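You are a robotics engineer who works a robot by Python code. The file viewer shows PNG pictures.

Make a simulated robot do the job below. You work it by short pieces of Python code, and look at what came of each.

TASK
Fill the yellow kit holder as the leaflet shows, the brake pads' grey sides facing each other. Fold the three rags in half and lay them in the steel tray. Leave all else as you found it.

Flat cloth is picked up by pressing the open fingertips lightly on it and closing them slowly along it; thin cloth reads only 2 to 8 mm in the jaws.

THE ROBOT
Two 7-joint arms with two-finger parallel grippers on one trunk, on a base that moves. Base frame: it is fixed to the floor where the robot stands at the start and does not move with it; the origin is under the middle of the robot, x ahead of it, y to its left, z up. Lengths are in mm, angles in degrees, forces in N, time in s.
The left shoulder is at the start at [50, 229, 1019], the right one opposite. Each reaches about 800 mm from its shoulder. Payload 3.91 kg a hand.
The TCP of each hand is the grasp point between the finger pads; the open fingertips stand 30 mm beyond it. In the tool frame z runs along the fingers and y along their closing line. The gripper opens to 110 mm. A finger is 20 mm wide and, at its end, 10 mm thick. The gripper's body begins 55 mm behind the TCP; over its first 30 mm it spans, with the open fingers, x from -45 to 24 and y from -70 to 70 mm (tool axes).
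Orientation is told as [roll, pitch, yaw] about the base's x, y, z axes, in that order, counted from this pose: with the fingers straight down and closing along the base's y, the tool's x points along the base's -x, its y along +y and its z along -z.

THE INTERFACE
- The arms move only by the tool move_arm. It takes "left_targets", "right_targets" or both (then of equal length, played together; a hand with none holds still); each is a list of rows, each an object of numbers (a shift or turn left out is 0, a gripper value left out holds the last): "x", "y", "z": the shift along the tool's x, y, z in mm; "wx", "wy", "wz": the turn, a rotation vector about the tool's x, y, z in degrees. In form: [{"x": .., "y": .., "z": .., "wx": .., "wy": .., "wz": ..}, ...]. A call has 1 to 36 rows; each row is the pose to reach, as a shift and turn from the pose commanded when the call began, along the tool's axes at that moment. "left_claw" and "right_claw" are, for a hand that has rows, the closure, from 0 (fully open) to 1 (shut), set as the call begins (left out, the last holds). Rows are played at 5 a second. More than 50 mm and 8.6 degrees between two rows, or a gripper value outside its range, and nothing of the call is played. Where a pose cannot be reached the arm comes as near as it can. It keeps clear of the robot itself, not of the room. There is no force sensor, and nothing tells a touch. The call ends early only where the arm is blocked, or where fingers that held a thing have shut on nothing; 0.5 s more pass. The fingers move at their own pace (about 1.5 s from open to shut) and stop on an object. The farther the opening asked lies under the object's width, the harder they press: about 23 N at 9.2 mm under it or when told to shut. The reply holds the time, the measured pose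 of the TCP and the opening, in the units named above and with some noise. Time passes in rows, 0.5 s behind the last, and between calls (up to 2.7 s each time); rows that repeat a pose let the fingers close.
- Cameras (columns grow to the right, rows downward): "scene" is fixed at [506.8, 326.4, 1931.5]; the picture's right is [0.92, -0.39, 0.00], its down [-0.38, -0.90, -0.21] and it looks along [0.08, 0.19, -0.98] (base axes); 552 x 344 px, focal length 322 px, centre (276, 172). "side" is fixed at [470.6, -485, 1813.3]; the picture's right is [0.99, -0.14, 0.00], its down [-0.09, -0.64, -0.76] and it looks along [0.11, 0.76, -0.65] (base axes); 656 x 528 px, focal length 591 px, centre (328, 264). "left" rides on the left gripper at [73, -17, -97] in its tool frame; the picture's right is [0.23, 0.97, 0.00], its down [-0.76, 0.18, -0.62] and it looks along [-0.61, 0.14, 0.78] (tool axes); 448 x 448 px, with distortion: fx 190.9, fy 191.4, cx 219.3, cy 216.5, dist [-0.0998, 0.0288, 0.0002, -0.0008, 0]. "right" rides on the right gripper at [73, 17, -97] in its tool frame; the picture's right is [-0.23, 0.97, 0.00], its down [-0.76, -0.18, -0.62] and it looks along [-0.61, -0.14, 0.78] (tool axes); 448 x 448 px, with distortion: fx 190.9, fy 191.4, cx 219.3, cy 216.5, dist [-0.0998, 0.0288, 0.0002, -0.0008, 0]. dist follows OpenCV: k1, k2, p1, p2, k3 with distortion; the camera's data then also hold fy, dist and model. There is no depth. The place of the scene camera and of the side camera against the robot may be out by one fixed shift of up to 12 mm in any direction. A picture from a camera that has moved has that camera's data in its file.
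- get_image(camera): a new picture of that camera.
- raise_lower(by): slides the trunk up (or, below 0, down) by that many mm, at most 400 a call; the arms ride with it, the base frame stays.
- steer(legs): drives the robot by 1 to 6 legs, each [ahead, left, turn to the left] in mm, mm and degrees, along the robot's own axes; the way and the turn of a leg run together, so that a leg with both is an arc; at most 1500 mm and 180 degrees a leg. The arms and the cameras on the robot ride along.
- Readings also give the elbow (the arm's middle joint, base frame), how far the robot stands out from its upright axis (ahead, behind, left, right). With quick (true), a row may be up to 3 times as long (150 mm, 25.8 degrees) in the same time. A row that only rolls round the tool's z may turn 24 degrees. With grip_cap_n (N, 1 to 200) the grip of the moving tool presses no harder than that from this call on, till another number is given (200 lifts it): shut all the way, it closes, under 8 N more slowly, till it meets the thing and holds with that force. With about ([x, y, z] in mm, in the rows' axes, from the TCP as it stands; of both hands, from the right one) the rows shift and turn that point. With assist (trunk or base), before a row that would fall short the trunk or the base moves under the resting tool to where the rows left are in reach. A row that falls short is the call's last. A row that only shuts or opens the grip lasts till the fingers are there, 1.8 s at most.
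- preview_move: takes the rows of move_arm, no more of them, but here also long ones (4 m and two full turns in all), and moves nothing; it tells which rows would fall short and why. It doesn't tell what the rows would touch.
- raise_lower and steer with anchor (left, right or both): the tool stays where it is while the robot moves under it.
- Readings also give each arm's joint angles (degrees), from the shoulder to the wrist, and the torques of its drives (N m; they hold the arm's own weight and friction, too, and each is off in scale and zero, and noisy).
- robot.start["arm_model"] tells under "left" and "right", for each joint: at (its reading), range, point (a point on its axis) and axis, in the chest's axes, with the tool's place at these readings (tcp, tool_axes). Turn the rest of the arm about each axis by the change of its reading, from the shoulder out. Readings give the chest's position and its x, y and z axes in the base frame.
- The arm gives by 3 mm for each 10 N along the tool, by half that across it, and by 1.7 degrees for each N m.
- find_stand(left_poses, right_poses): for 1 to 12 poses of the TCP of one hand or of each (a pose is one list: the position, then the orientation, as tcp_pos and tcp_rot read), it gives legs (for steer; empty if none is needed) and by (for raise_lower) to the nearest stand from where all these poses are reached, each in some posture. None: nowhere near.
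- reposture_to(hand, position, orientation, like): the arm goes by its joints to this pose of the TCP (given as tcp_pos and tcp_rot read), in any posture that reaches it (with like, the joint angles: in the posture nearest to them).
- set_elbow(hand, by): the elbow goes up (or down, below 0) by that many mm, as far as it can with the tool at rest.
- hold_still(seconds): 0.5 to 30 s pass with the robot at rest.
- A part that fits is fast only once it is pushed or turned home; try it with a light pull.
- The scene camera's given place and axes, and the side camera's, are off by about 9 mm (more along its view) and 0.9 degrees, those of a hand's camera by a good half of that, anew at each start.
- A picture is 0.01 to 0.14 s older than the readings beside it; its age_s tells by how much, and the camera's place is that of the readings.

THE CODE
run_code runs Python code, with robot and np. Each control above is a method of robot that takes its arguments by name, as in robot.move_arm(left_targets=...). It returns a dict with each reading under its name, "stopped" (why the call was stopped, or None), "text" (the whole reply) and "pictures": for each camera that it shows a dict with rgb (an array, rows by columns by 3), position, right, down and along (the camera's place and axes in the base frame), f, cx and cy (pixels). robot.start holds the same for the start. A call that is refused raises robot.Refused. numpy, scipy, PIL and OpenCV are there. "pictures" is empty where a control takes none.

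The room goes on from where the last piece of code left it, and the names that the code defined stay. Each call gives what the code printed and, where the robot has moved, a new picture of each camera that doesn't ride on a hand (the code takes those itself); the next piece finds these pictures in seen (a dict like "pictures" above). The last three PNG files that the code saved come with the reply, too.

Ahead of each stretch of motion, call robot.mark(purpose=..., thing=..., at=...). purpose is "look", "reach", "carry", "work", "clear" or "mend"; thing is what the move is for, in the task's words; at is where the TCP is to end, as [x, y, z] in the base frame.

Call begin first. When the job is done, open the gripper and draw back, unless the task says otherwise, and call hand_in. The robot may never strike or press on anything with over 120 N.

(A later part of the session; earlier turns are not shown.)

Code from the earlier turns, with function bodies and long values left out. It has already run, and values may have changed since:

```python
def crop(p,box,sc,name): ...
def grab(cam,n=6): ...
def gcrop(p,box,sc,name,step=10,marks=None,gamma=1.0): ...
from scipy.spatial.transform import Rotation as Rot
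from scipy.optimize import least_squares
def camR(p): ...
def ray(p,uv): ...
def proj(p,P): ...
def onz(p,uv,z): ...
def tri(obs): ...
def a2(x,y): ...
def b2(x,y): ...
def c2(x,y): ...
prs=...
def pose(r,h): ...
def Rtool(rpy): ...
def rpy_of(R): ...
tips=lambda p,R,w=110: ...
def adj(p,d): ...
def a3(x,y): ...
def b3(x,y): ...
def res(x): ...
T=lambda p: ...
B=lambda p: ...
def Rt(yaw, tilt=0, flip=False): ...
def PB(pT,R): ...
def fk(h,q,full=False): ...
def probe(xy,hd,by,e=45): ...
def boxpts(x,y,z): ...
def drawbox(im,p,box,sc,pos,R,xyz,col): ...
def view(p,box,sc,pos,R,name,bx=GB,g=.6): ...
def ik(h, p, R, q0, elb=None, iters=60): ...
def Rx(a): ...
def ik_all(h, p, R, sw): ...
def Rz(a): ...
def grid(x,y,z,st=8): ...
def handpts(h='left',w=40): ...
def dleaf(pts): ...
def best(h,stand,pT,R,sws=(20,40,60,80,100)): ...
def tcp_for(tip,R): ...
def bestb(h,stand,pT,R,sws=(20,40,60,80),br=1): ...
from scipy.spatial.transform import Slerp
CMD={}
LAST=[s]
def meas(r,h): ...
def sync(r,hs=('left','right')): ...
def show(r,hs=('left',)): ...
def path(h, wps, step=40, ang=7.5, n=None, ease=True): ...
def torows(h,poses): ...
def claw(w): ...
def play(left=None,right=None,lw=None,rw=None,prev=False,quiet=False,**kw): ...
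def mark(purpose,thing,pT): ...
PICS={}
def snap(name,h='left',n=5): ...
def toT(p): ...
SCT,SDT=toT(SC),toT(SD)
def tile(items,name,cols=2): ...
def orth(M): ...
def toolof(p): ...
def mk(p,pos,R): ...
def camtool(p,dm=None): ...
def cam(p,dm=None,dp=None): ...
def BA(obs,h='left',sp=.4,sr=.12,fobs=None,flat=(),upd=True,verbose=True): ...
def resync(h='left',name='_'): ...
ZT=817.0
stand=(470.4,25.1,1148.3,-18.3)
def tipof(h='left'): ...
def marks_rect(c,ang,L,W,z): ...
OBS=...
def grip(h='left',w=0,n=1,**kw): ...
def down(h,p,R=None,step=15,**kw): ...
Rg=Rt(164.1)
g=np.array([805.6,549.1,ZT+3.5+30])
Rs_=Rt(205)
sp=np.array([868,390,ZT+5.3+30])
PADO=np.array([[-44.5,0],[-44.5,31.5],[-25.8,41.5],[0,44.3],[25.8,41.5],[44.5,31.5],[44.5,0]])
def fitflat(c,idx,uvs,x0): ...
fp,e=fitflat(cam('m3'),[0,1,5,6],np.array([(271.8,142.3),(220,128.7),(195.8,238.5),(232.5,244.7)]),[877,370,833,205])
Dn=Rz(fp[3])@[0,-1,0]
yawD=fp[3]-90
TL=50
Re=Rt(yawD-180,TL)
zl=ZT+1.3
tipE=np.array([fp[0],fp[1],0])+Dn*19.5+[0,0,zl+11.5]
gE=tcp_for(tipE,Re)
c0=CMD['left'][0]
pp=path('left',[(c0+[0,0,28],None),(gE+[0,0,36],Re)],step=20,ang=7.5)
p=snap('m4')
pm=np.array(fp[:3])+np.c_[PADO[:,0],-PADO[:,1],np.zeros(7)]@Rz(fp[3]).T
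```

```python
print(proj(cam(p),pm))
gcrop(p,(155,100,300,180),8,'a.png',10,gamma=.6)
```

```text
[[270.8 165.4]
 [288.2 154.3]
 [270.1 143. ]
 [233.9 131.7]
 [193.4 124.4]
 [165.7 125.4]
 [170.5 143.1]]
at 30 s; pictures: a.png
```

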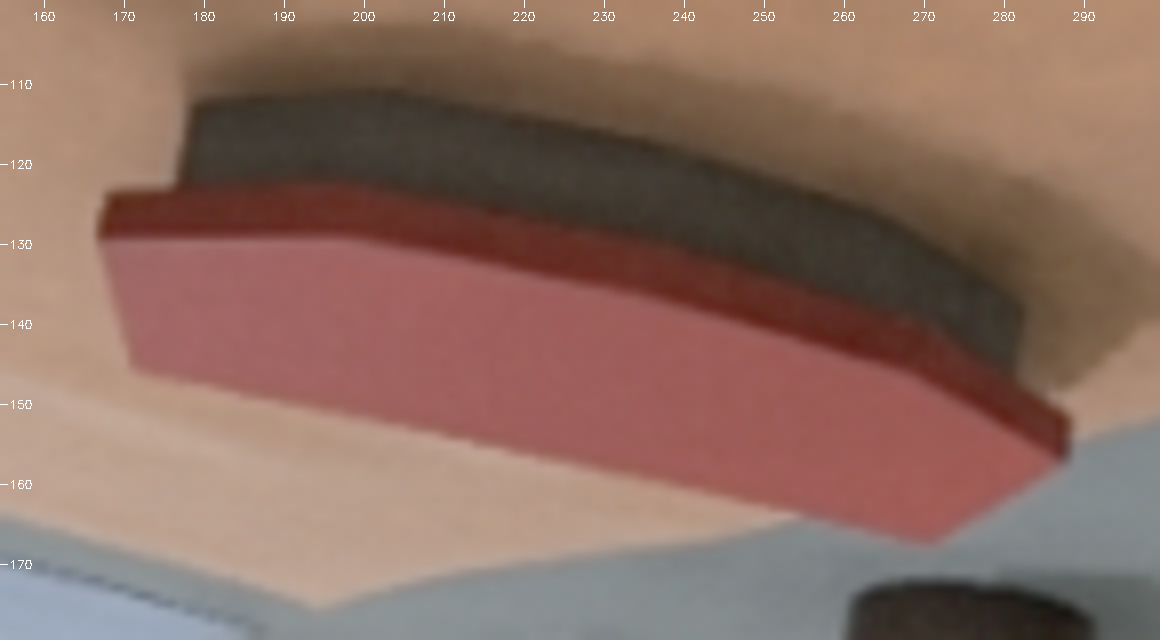

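```python
fp2,e=fitflat(cam('m4'),[0,1,5,6],np.array([(271.3,167.7),(287.8,157.3),(166.7,129.5),(171,145.5)]),fp); print(fp2,e,fp)
Dn=Rz(fp2[3])@[0,-1,0]; Re=Rt(fp2[3]-270,TL)
tipE=np.array(fp2[:3])+Dn*19.5+[0,0,-3.2]; gE=tcp_for(tipE,Re)-[0,.7,.3]; print(tipE)
r=down('left',gE,Re,step=12)
p=snap('m5'); pm=np.array(fp2[:3])+np.c_[PADO[:,0],-PADO[:,1],np.zeros(7)]@Rz(fp2[3]).T
gcrop(p,(110,130,330,240),5.5,'a.png',10,proj(cam(p),pm),gamma=.7)
```

```text
[877.5 369.6 834.6 205. ] 0.4961774811065993 [876.2 370.5 832.9 204.8]
[869.3 387.3 831.4]
t 31.2 stopped None chest [ 470.5   25.3 1148.4] [383.6, 276.9, 14.6]
left tcp [859.9 407.4 850.5] tip [869.5 386.4 831.3] err [ 0.3 -0.   0.1] [-0.2 -0.1 -0.3] w 109.9 
  q [-34.8  32.1  55.1 101.9 -83.6  90.5 102.6] elb [517.8 439.1 934.1] tq [-0.7, 9.07, 5.36, 4.78, 0.55, -0.12, 0.08]
at 31 s; pictures: scene, side, a.png
```

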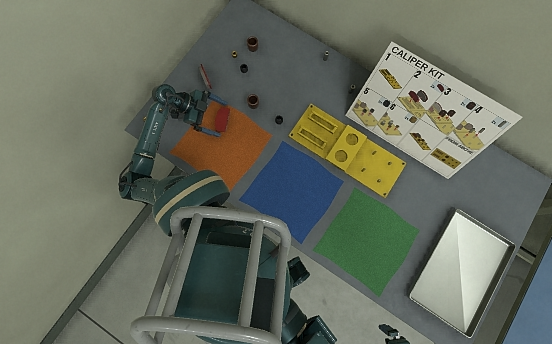

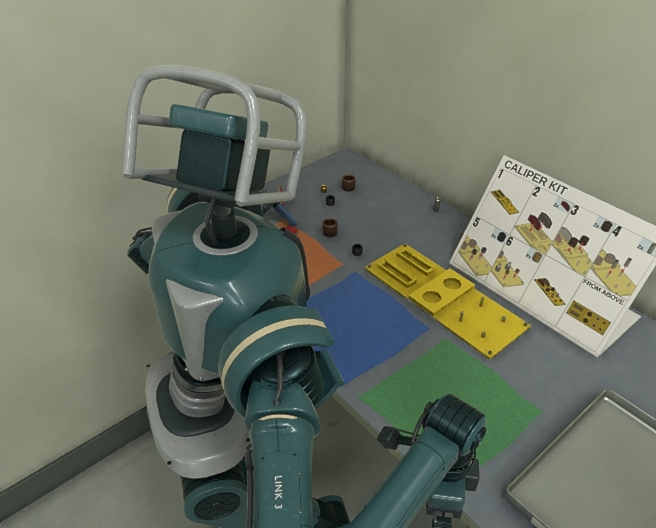

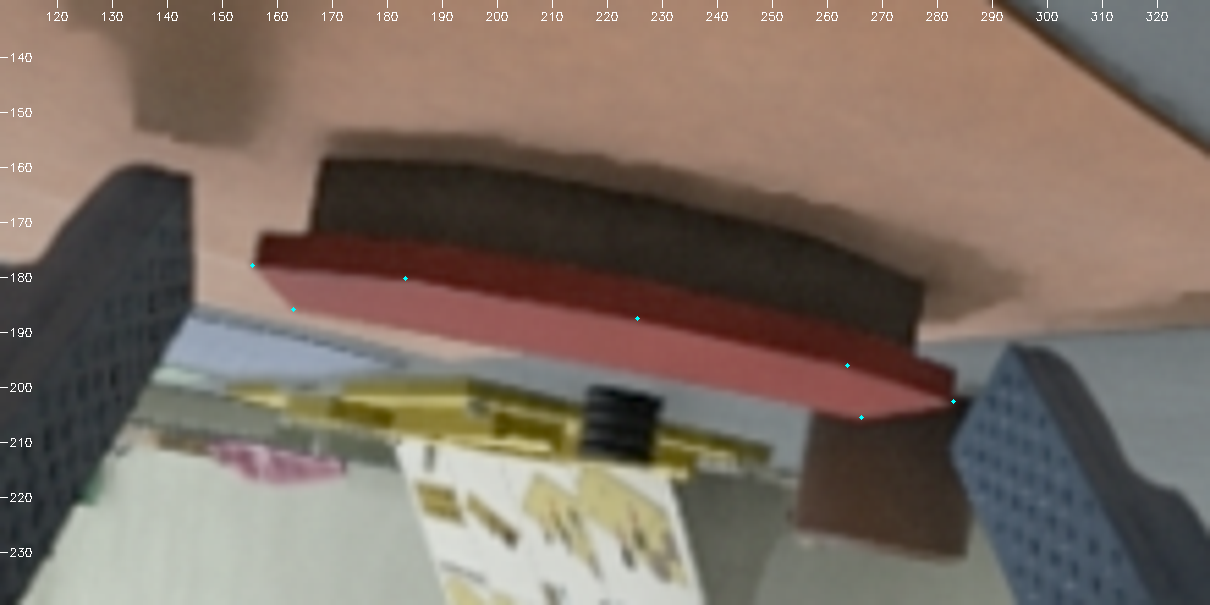

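```python
r=grip()
p=snap('m6'); t,R=toolof(p)
Rpad=np.c_[Rz(fp2[3])@[1,0,0],Dn,[0,0,1]]   # length, up, red normal
padO=R.T@(np.array(fp2[:3])-t); padR=R.T@Rpad; print(padO,padR.round(2).tolist())
gcrop(p,(110,130,330,240),5.5,'a.png',10,proj(cam(p),pm),gamma=.7)
for k,uv in {'sF1':c2(245,413),'sF2':c2(432,522),'sB1':c2(333,290),'sB2':c2(522,397)}.items(): print(k,onz(SCT,uv,833))
Rf=Rt(0,40,True); print((Rf@padR).round(2).tolist())
c0=CMD['left'][0]
gF=np.array([991,85,823+55])-Rf@padO; print(gF)
Rm=Rot.from_matrix([Re,Rf]); Rm=Slerp([0,1],Rm)(.5).as_matrix()
pp=path('left',[(c0+[0,0,35],None),(np.array([930,260,945]),Rm),(gF,Rf)],step=32,ang=7)
print(len(pp),[round((q+handpts(w=90)@R_.T)[:,2].min()) for q,R_ in pp])
play(pp,prev=True)
print(bestb('left',stand,gF,Rf,(60,80,100,120)))
```

```text
t 32.3 stopped None chest [ 470.4   25.2 1148.4] [383.6, 276.9, 14.6]
left tcp [859.7 407.3 850.7] tip [869.5 386.6 831.4] err [ 0.2 -0.1  0.3] [0.1 0.  0.2] w 89.8 
  q [-35.   32.1  55.2 102.3 -83.9  90.2 103.2] elb [517.  439.8 934. ] tq [-0.81, 9.59, 4.92, 4.35, 0.55, -0.15, 0.04]
[-14.8   0.1  42.2] [[0.0, 0.65, -0.76], [-1.0, 0.0, 0.0], [-0.0, -0.76, -0.65]]
sF1 [987.  132.6 833. ]
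sF2 [990.7  37.  833. ]
sB1 [1057.9  131.5  833. ]
sB2 [1062.3   34.6  833. ]
[[-0.0, 0.0, -1.0], [1.0, -0.0, -0.0], [0.0, 1.0, 0.0]]
[975.2  85.1 919.8]
22 [850, 873, 886, 892, 897, 902, 906, 910, 913, 915, 917, 918, 918, 918, 918, 917, 917, 917, 916, 915, 913, 911]
every row is in reach
[(60, 5, [40, 44, -51, 127, -159, 101, 73], [807, 369, 977]), (80, 16, [64, 51, -78, 127, -148, 93, 90], [842, 386, 1060]), (100, 17, [92, 50, -110, 127, -140, 82, 104], [863, 374, 1148]), (120, 12, [113, 41, -135, 127, -135, 70, 118], [869, 336, 1231])]
at 32 s; pictures: scene, side, a.png
```

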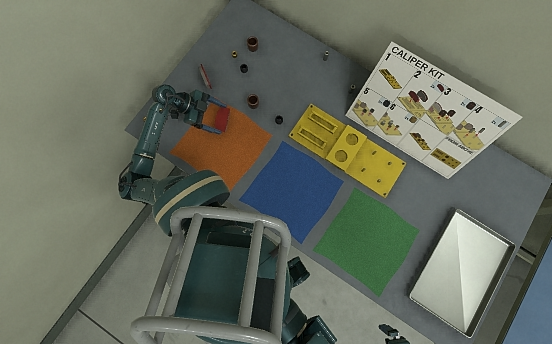

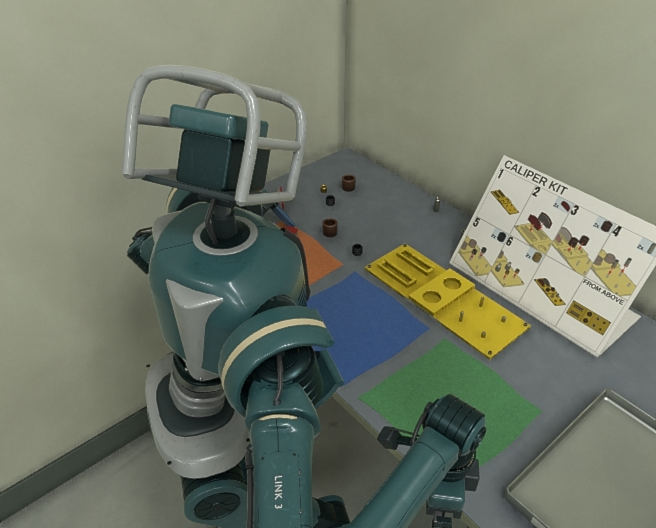

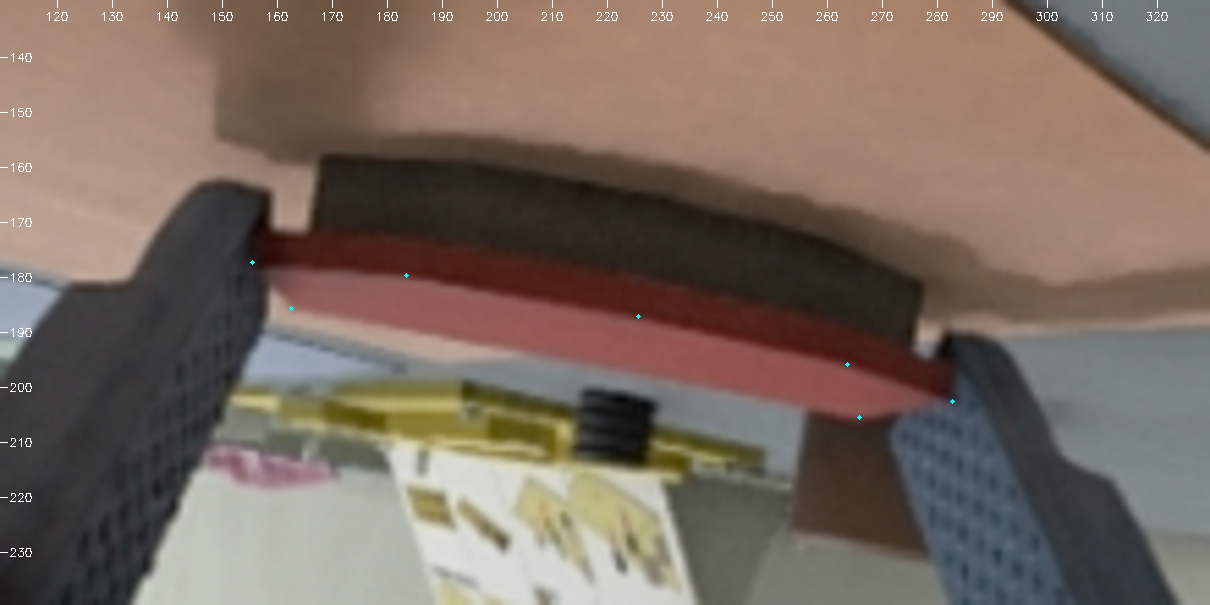

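```python
gF=np.array([945,90,823+62])-Rf@padO
pp=path('left',[(c0+[0,0,40],None),(np.array([905,260,955]),Rm),(gF,Rf)],step=32,ang=7)
print(bestb('left',stand,gF,Rf,(60,80,100,120)))
rr=play(pp,prev=True)
if 'every row' in rr['text']:
    mark('carry','brake pad',gF)
    r=play(pp)
    p=snap('f1'); gcrop(p,(0,0,448,280),2.8,'a.png',20,gamma=.75)
```

```text
[(60, 4, [39, 45, -53, 136, -160, 107, 78], [801, 375, 975]), (80, 8, [64, 52, -80, 136, -149, 99, 95], [840, 389, 1061]), (100, 8, [93, 50, -112, 136, -141, 88, 111], [863, 374, 1153]), (120, 8, [115, 40, -135, 136, -136, 76, 125], [867, 333, 1239])]
every row is in reach
t 37.3 stopped None chest [ 470.7   25.4 1148.5] [383.6, 276.9, 14.6]
left tcp [929.9  90.5 926.8] tip [949.1  90.5 903.8] err [ 0.7  0.4 -0. ] [-0.2  0.2  0.1] w 89.8 
  q [ -59.6  144.7   38.3  135.6 -134.8   70.4  129.9] elb [ 863.8  313.8 1267. ] tq [13.69, 1.72, 4.84, -0.39, -0.52, 0.37, 0.0]
at 37 s; pictures: scene, side, a.png
```

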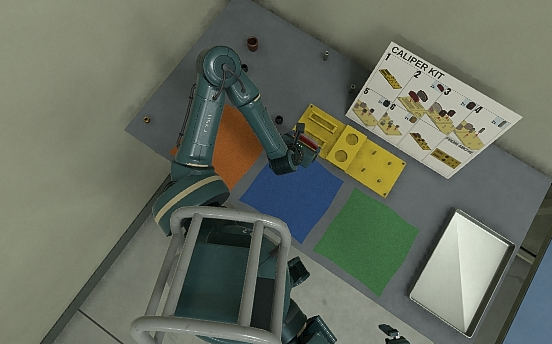

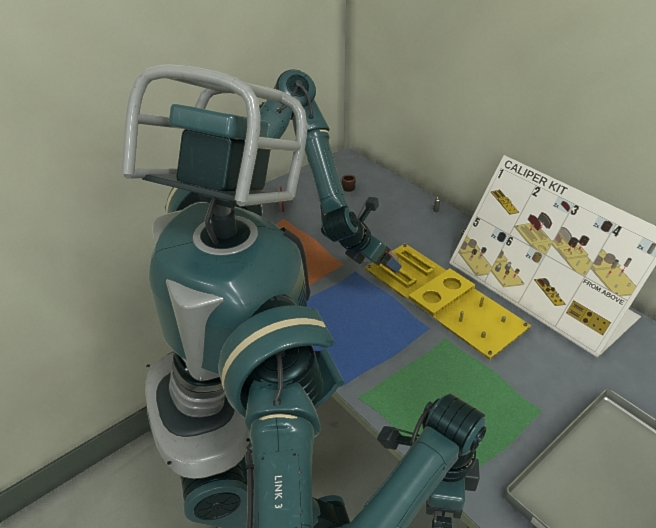

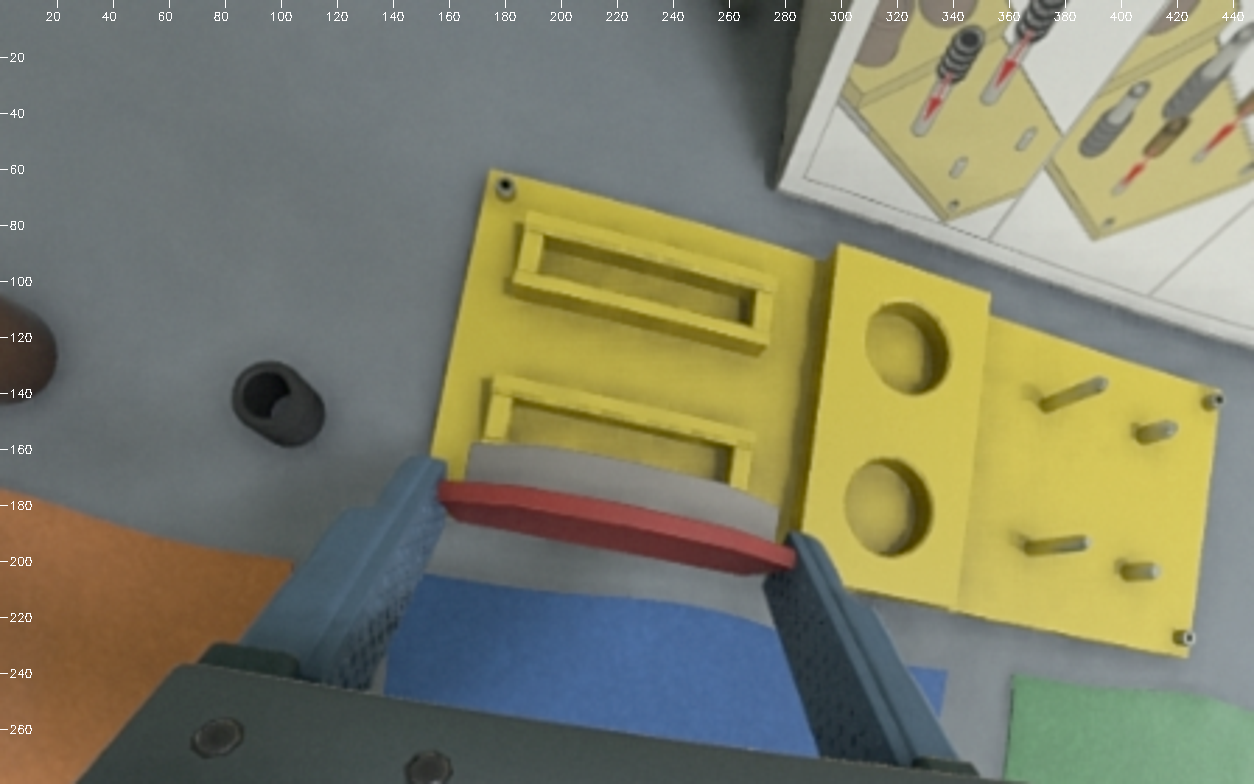

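```python
f1=PICS['f1']
tile([(f1,(165,55,225,115),10),(f1,(235,80,295,140),10),(f1,(150,125,210,185),10),(f1,(235,145,295,205),10)],'a.png')
tile([(f1,(290,82,360,152),8.5),(f1,(285,150,355,220),8.5),(f1,(365,120,445,175),7.5),(f1,(360,182,440,240),7.5)],'b.png')
```

```text
at 37 s; pictures: a.png, b.png
```

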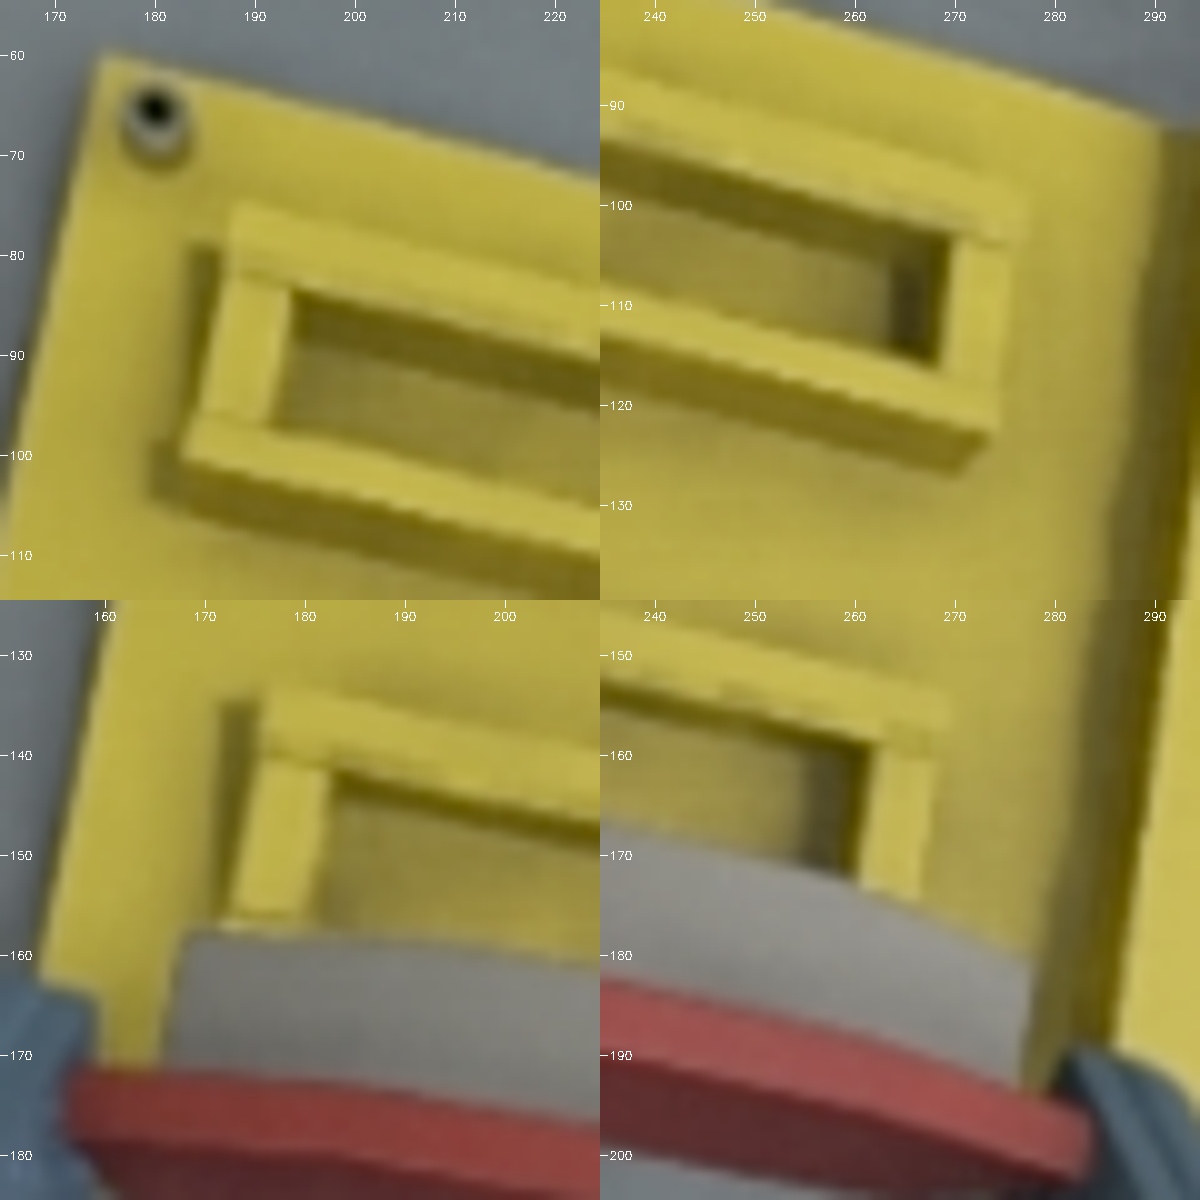

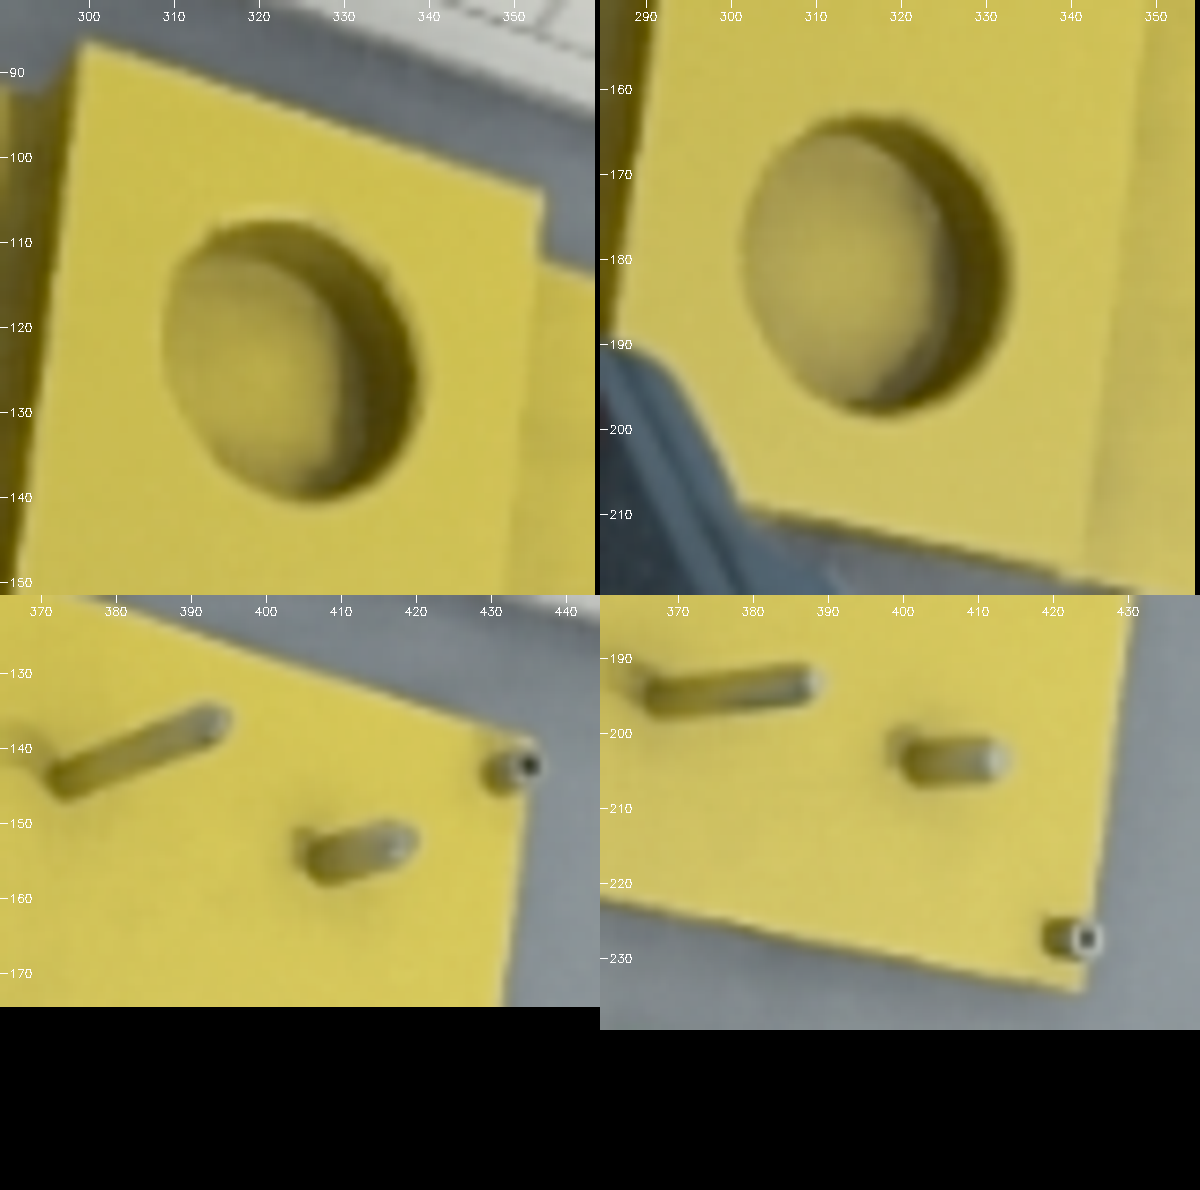

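```python
F1={'scrBL':(180,65.3),'scrBR':(435,142.3),'scrFR':(424.5,227.3),'cBL':(174.5,59.5),'bBL':(193.7,83.2),'bFL':(191.5,97.3),'bBR':(269.7,102.7),'bFR':(268.5,116.7),'bOL':(182.7,100.3),'bOR':(274,122.7),
    'fBL':(182.7,141.3),'fBR':(261.8,158.7),'kBL':(299,86),'kBR':(353.7,104),'cFR':(424.3,234.7),
    'pegLB':(393.3,136.3),'pegLF':(387.5,193),'pegSB':(417.7,152.3),'pegSF':(412,203.7),'pegLB0':(373.3,144.3),'pegLF0':(367.7,195.3),'pegSB0':(408,155.5),'pegSF0':(402.5,204.3)}
c=cam('f1')
for z in(831,835):
    print(z,{k:onz(c,v,z)[:2].round(1).tolist() for k,v in F1.items() if k[0] in'bf'})
for k in('scrBL','scrBR','scrFR','pegLB','pegLF','pegSB','pegSF'):
    print(k,tri([(c,F1[k]),(SCT,prs[k][0]),(SDT,prs[k][1])]))
print('wall h',onz(c,(182.7,100.3),835),onz(c,(184,106),823),onz(c,(274,122.7),835),onz(c,(270.3,127),823))
g2=np.array([982,85,823+26])-Rf@padO
rr=play(path('left',[(g2+[-8,0,14],Rf),(g2,Rf)],step=14)+[(g2-[0,0,26],Rf)],prev=True)
```

```text
831 {'bBL': [1076.6, 132.8], 'bFL': [1058.8, 131.9], 'bBR': [1077.9, 39.3], 'bFR': [1059.6, 38.2], 'bOL': [1052.7, 140.9], 'bOR': [1054.0, 30.2], 'fBL': [1005.3, 131.7], 'fBR': [1006.1, 38.5]}
835 {'bBL': [1073.7, 132.3], 'bFL': [1056.2, 131.5], 'bBR': [1075.0, 40.6], 'bFR': [1057.0, 39.5], 'bOL': [1050.3, 140.3], 'bOR': [1051.5, 31.6], 'fBL': [1003.8, 131.2], 'fBR': [1004.6, 39.8]}
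scrBL (array([1092.5,  152.7,  829.4]), [2.6, 0.9, 1.8])
scrBR (array([1093.8, -229. ,  828.1]), [5.2, 2.3, 3.1])
scrFR (array([ 964. , -229.4,  827.8]), [5.4, 2.8, 2.7])
pegLB (array([1065.7, -122.7,  852.9]), [3.8, 1.9, 2.0])
pegLF (array([ 992.1, -122.7,  853. ]), [3.7, 2.0, 1.8])
pegSB (array([1066.3, -187.8,  836.9]), [4.0, 1.9, 2.2])
pegSF (array([ 992.1, -188.1,  836.7]), [4.1, 2.0, 2.2])
wall h [1050.3  140.3  835. ] [1050.9  139.3  823. ] [1051.5   31.6  835. ] [1052.    31.3  823. ]
left hand would fall short: row 6 (row 6: joint 1, 2 at its end (1 is at the shoulder); short by 19.0 mm and 0.0 degrees; another posture of the arm reaches the last pose; with assist the robot looks for a place from which the rows are in reach)
at 37 s; pictures: scene, side
```

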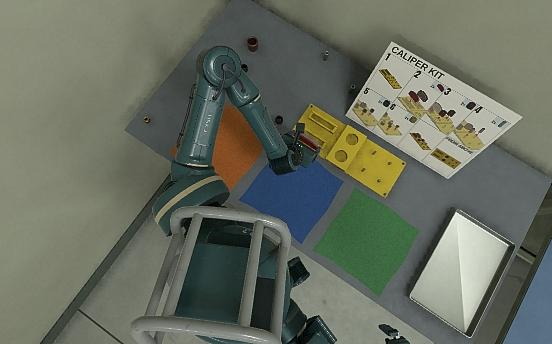

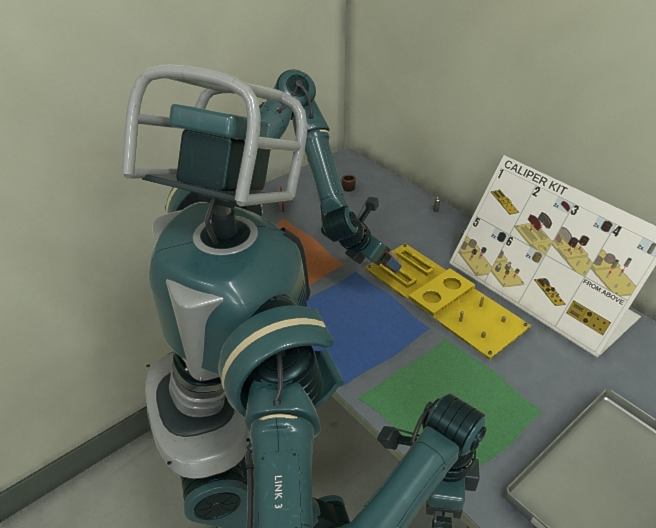

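```python
Rf=Rt(0.5,40,True)
g2=np.array([987.7,85.6,823+60])-Rf@padO
mark('carry','brake pad',g2-[0,0,60])
r=down('left',g2,Rf,step=16)
snap('f2')
r=robot.raise_lower(by=-38); LAST[0]=r
p=snap('f3'); CMD['left']=toolof(p); show(r)
PADM=np.array([[x,u,n] for x,u in [(-45,0),(45,0),(-45,31.7),(45,31.7)] for n in(0,-4.8)]+[[x,u,-15.3] for x in(-41,41) for u in(0,29.5)])
def inhand(p,pts): return proj(camtool(p),pts)
gcrop(p,(130,30,310,240),5.5,'a.png',10,inhand(p,padO+PADM@padR.T),gamma=.75)
tile([(PICS['f2'],(165,70,225,130),10),(PICS['f2'],(235,100,295,160),10),(p,(155,45,215,105),10),(p,(240,80,300,140),10)],'b.png')
```

```text
t 38.6 stopped None chest [ 470.6   25.3 1148.5] [383.6, 276.9, 14.6]
left tcp [972.8  85.7 925.2] tip [992.1  85.9 902.2] err [0.9 0.2 0.4] [0.1 0.  0. ] w 89.8 
  q [ -60.   144.8   38.   127.2 -132.9   65.2  124.1] elb [ 864.3  313.2 1265.1] tq [13.81, 2.69, 5.5, -1.33, -0.55, 0.38, 0.06]
t 39.7 stopped None chest [ 470.6   25.3 1109.7] [383.6, 276.9, 14.6]
left tcp [972.7  85.9 887.6] tip [992.   86.  864.6] err [ 0.2 -0.1  0.2] [-0.1  0.  -0. ] w 89.8 
  q [ -59.6  144.7   37.8  127.4 -132.7   65.   124. ] elb [ 863.8  313.8 1227.9] tq [13.77, 2.72, 5.13, -1.66, -0.6, 0.39, 0.07]
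at 40 s; pictures: scene, side, a.png, b.png
```

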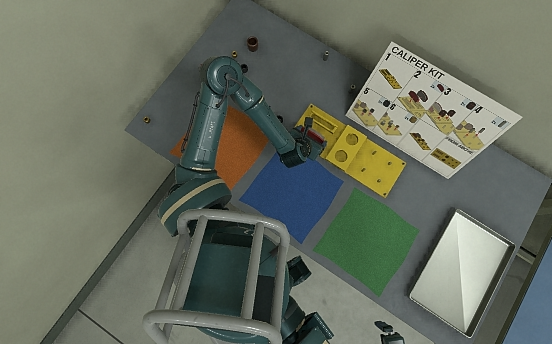

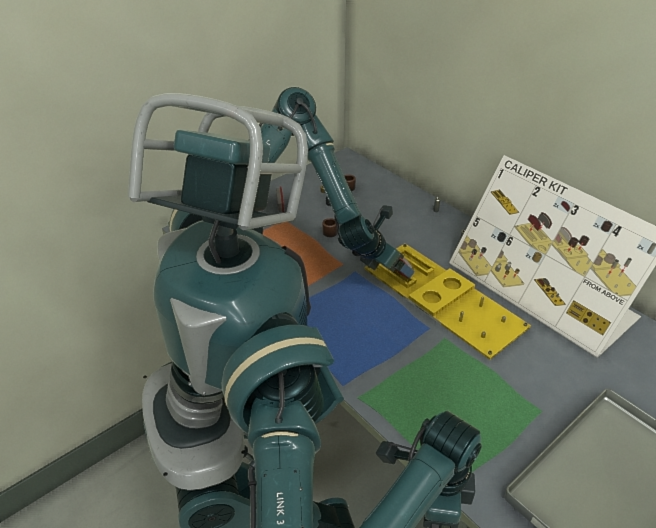

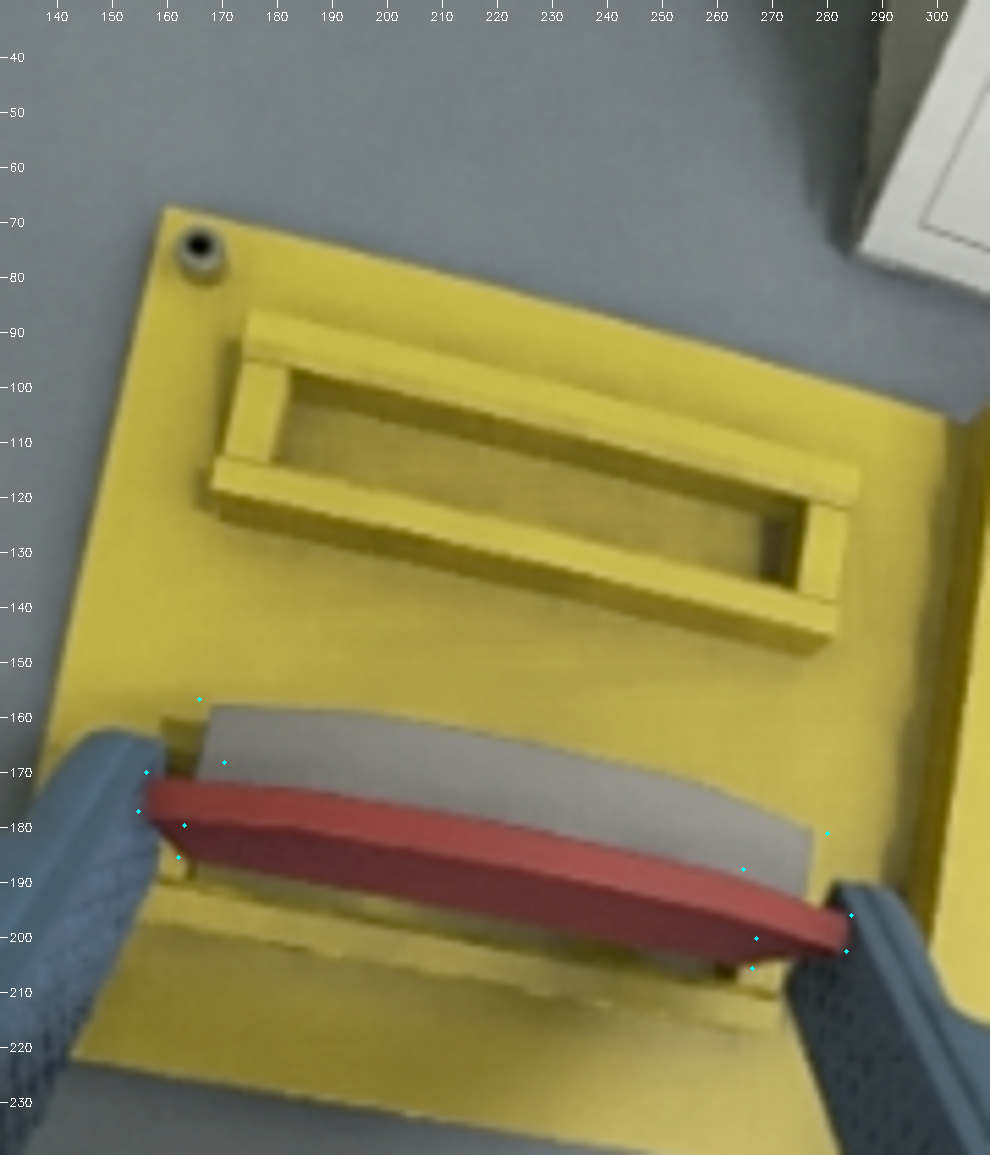

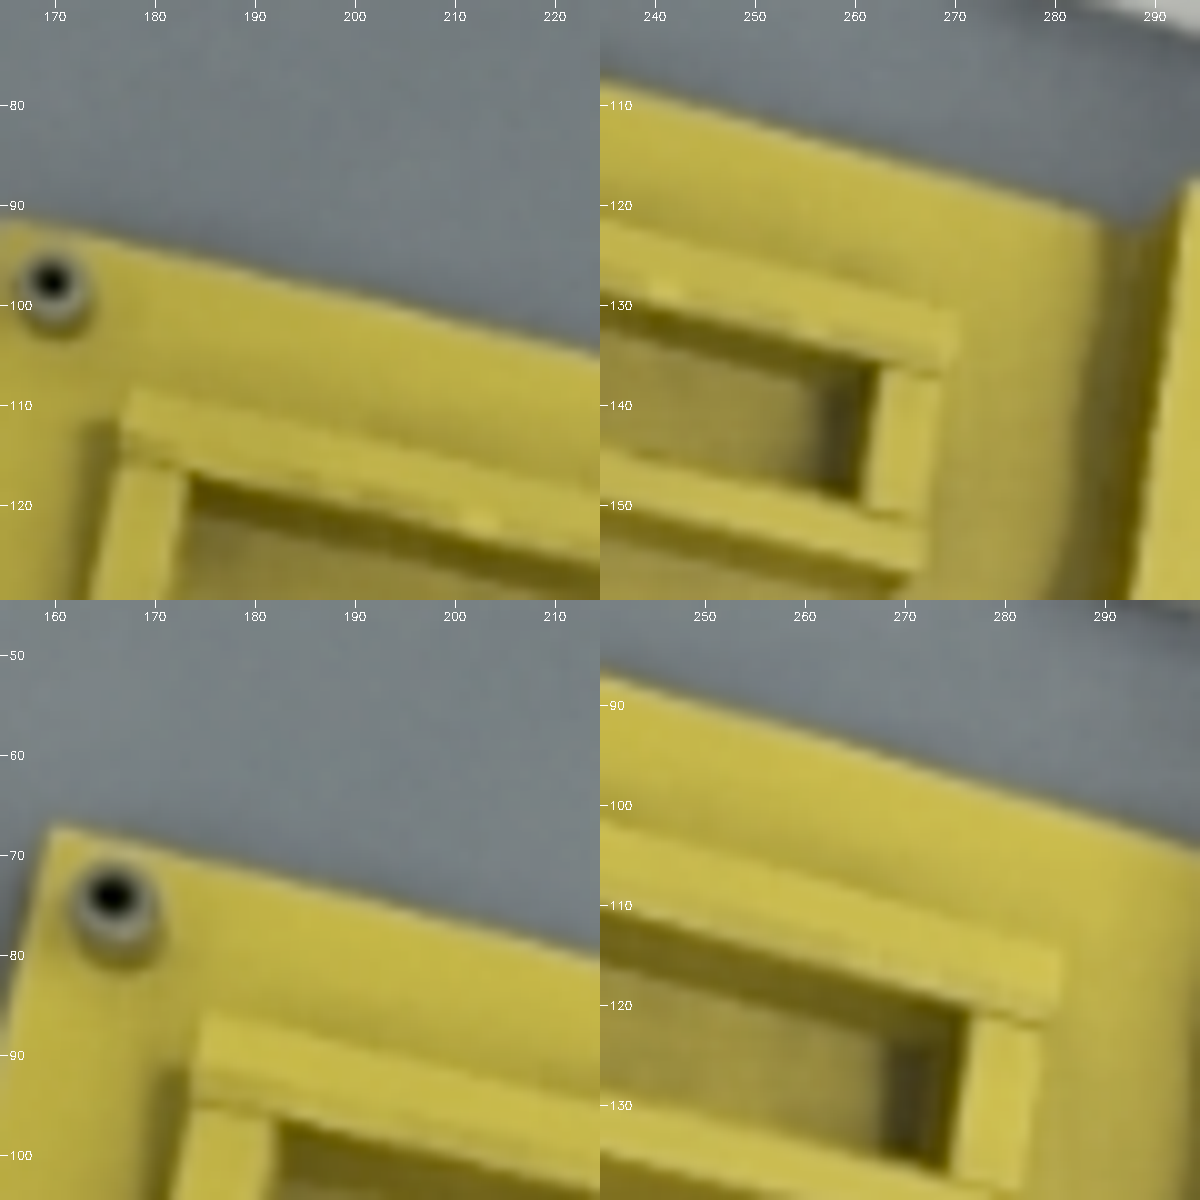

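```python
F2={'scrBL':(169.7,97.7),'bBL':(183.5,116.5),'bBR':(262.5,136),'bFR':(260.7,149.7),'bOR':(267,156.7)}
F3={'scrBL':(165.7,74.2),'cBL':(159.5,66.7),'bBL':(182.3,96.2),'bFL':(179.3,113),'bBR':(276.7,120.5),'bFR':(274.5,137.3),'bOL':(168,118.7),'bOR':(281.7,145.7)}
OB2=[('f1',k,v) for k,v in F1.items() if k in F3]+[('f2',k,v) for k,v in F2.items()]+[('f3',k,v) for k,v in F3.items()]
X,dp=BA(OBS+OB2,flat=[('o1','o4'),('pA','pB','p2r'),('lA','lB','lC','lE'),('bBL','bFL','bBR','bFR'),('bOL','bOR')])
print({k:dp[k] for k in('f1','f2','f3')})
zw=X['bBL'][2]; c=cam('f1',dp=dp['f1']); fBL,fBR=onz(c,F1['fBL'],zw),onz(c,F1['fBR'],zw); print(fBL,fBR)
c=cam('f3',dp=dp['f3']); print('front inner',onz(c,(164.5,190),zw),onz(c,(263.5,208.3),zw))
def fitpad(p,mp,uv,o0,R0,sr=2):
    def f(x):
        R_=Rot.from_rotvec(np.radians(x[3:])).as_matrix()@R0
        return np.r_[(inhand(p,o0+x[:3]+mp@R_.T)-uv).ravel()/.4,x[:3]/2,x[3:]/sr]
    so=least_squares(f,np.zeros(6)); print('fit',so.x.round(2).tolist(),so.fun[:-6]*.4)
    return o0+so.x[:3],Rot.from_rotvec(np.radians(so.x[3:])).as_matrix()@R0
print(inhand(p,padO+PADM@padR.T))
o_,R_=fitpad(p,np.array([[-45,0,0],[-45,31.7,0],[45,31.7,0],[45,0,0.]]),np.array([(266.3,205.5),(283.3,202.3),(155.7,177.7),(163,186)]),padO,padR)
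t,R=toolof(p); t=t+dp['f3'][:3]; print(t+(o_+PADM@R_.T)@R.T)
```

```text
dm [-2.75, 0.4, 3.94, -0.07, -0.26, 0.32] sd [0.53, 0.53, 0.4, 0.18, 0.23, 0.13] cost 34.1 max px 0.8800000000000001
  bBL [1074.1  132.3  833.9] [2.  0.7 3.2]
  bBR [1074.9   40.   834. ] [2.  1.1 3.2]
  bFL [1057.2  131.5  833.9] [1.7 0.7 3.2]
  bFR [1057.5   39.3  833.9] [1.7 1.1 3.2]
  bOL [1048.6  139.7  836.8] [1.8 0.8 3.5]
  bOR [1050.    31.9  836.8] [1.8 1.4 3.4]
  cBL [1102.   160.2  828.2] [5.5 2.1 7. ]
  lA [842.6 515.7 832.1] [0.6 0.4 1.4]
  lB [851.3 545.6 832.1] [0.6 0.5 1.4]
  lC [765.  570.4 832.3] [1.3 0.7 1.4]
  lE [786.7 574.7 832.2] [1.1 0.7 1.4]
  o1 [926.5 469.2 818.3] [0.5 0.5 1. ]
  o4 [662.8 474.4 818.4] [1.  0.7 1. ]
  p2gb [936.7 509.9 815.2] [0.6 0.6 2. ]
  p2gt [936.3 509.7 844.4] [0.5 0.6 1.7]
  p2r [943.  499.5 817.1] [0.5 0.5 1.3]
  pA [875.9 499.4 817.1] [0.6 0.7 1.3]
  pB [811.8 560.6 816.9] [0.6 0.9 1.3]
  pC [811.3 562.3 847. ] [0.6 1.1 1.5]
  scrBL [1093.   151.8  832.2] [3.1 1.2 4.4]
{'f1': array([-0.1, -0.1, -0. , -0. ,  0. , -0. ]), 'f2': array([-0.1,  0.1, -0. ,  0. ,  0. ,  0. ]), 'f3': array([ 0.2,  0. ,  0.1, -0. , -0. ,  0. ])}
[1004.   131.2  833.9] [1004.7   39.4  833.9]
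front inner [986.1 130.3 833.9] [987.5  38.8 833.9]
[[266.3 205.5]
 [267.1 200.1]
 [161.9 185.4]
 [163.  179.7]
 [283.4 202.6]
 [284.4 196. ]
 [154.6 177.1]
 [156.1 169.9]
 [264.7 187.5]
 [280.  181.1]
 [170.3 168.1]
 [165.7 156.6]]
fit [-0.81, 0.56, 1.02, -0.06, -0.26, -0.31] [ 0.1 -0.  -0.   0.   0.  -0.  -0.1  0. ]
[[ 989.2   40.5  844.4]
 [ 994.    40.6  844.4]
 [ 987.9  130.5  844.4]
 [ 992.7  130.6  844.4]
 [ 989.4   40.5  876.1]
 [ 994.2   40.6  876.1]
 [ 988.1  130.5  876.1]
 [ 992.9  130.6  876.1]
 [1004.4   44.8  844.3]
 [1004.6   44.7  873.8]
 [1003.2  126.7  844.3]
 [1003.4  126.7  873.8]]
at 40 s; pictures: none, as the robot has not moved
```

```python
padO,padR=o_,R_
c0,R0_=CMD['left']
pp=path('left',[(c0+[-.5,-.5,-7],None),(c0+[-.5,-.5,-23.5],None)],step=6)
rr=play(pp,prev=True)
if 'every row' in rr['text']:
    mark('work','brake pad',pp[-1][0])
    r=play(pp)
    p=snap('f4'); print(toolof(p)[0]-CMD['left'][0])
    gcrop(p,(130,110,310,240),6.5,'a.png',10,inhand(p,padO+PADM@padR.T),gamma=.75)
```

```text
every row is in reach
t 41.2 stopped None chest [ 470.    25.2 1109.9] [383.6, 276.9, 14.6]
left tcp [972.2  84.7 868.1] tip [991.7  84.7 845.3] err [ 0.2 -0.8  4.2] [-0.2 -0.6 -0.1] w 89.8 
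  q [ -63.5  145.7   37.4  126.3 -136.9   65.6  126.9] elb [ 872.3  306.7 1212.9] tq [10.04, 1.74, 2.75, 0.33, 0.13, -0.22, 0.03]
[ 0.2 -0.9  3.9]
at 41 s; pictures: scene, side, a.png
```

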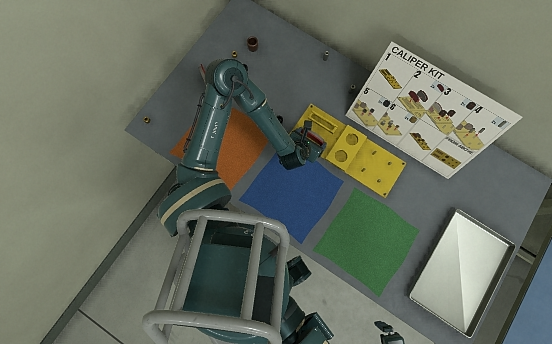

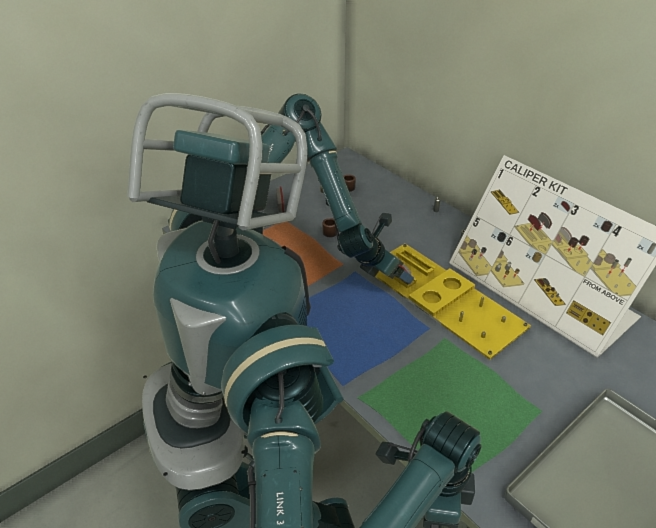

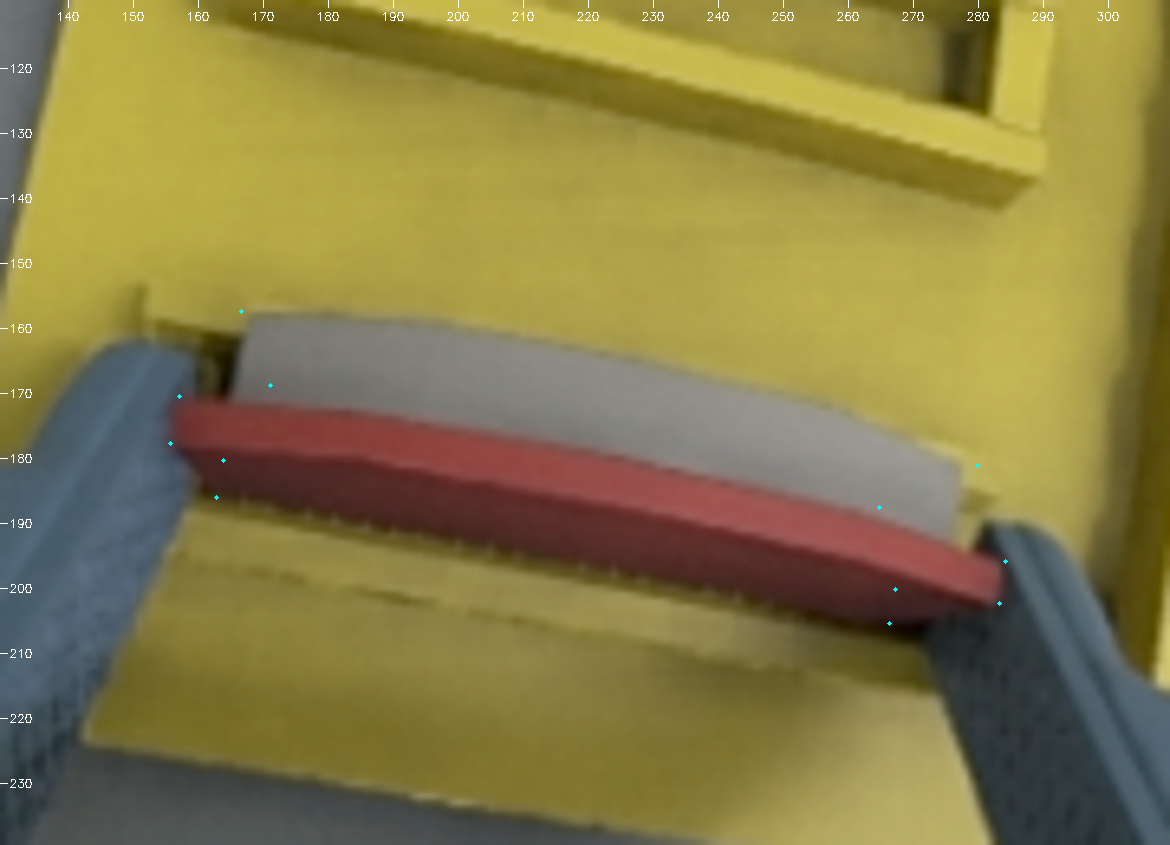

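```python
c0,R0_=CMD['left']
mark('clear','brake pad',c0+[0,0,45])
r=play([(c0+[0,0,4],R0_)]*2,lw=106)
r=robot.raise_lower(by=40); LAST[0]=r
p=snap('f5'); CMD['left']=toolof(p); show(r)
gcrop(p,(100,50,340,250),5,'a.png',10,gamma=.75)
c0=CMD['left'][0]; Rg=Rt(57.8); g=np.array([964.6,538.7,ZT+19+30])
Rm=Slerp([0,1],Rot.from_matrix([R0_,Rg]))(.55).as_matrix()
pp=path('left',[(c0+[-5,10,35],None),(np.array([955,340,965]),Rm),(g+[0,0,62],Rg)],step=35,ang=7)
print(len(pp),[round((q+handpts(w=90)@R_.T)[:,2].min()) for q,R_ in pp])
rr=play(pp+[(g+[0,0,30],Rg),(g,Rg)],prev=True)
```

```text
t 41.8 stopped None chest [ 470.6   25.3 1109.6] [383.7, 276.9, 14.6]
left tcp [972.9  85.8 867.9] tip [992.2  85.8 845. ] err [ 0.9  0.3 -0. ] [-0.2 -0.1 -0.1] w 105.6 
  q [ -63.2  145.4   37.3  126.2 -136.4   65.1  126.4] elb [ 870.7  307.9 1214.2] tq [11.77, 3.05, 4.79, -0.01, -0.14, 0.0, -0.02]
t 43.0 stopped None chest [ 470.5   25.1 1149.2] [383.7, 276.9, 14.6]
left tcp [971.6  85.4 906.9] tip [990.9  85.6 883.9] err [0.3 0.1 0.4] [-0.  0.  0.] w 105.6 
  q [ -63.   145.7   37.1  126.3 -136.1   65.   126.5] elb [ 871.1  306.7 1254.1] tq [13.83, 1.46, 4.78, -0.45, -0.27, 0.26, -0.02]
21 [918, 934, 937, 940, 941, 943, 944, 945, 946, 947, 948, 949, 949, 948, 947, 945, 942, 939, 935, 930, 928]
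every row is in reach
at 43 s; pictures: scene, side, a.png
```

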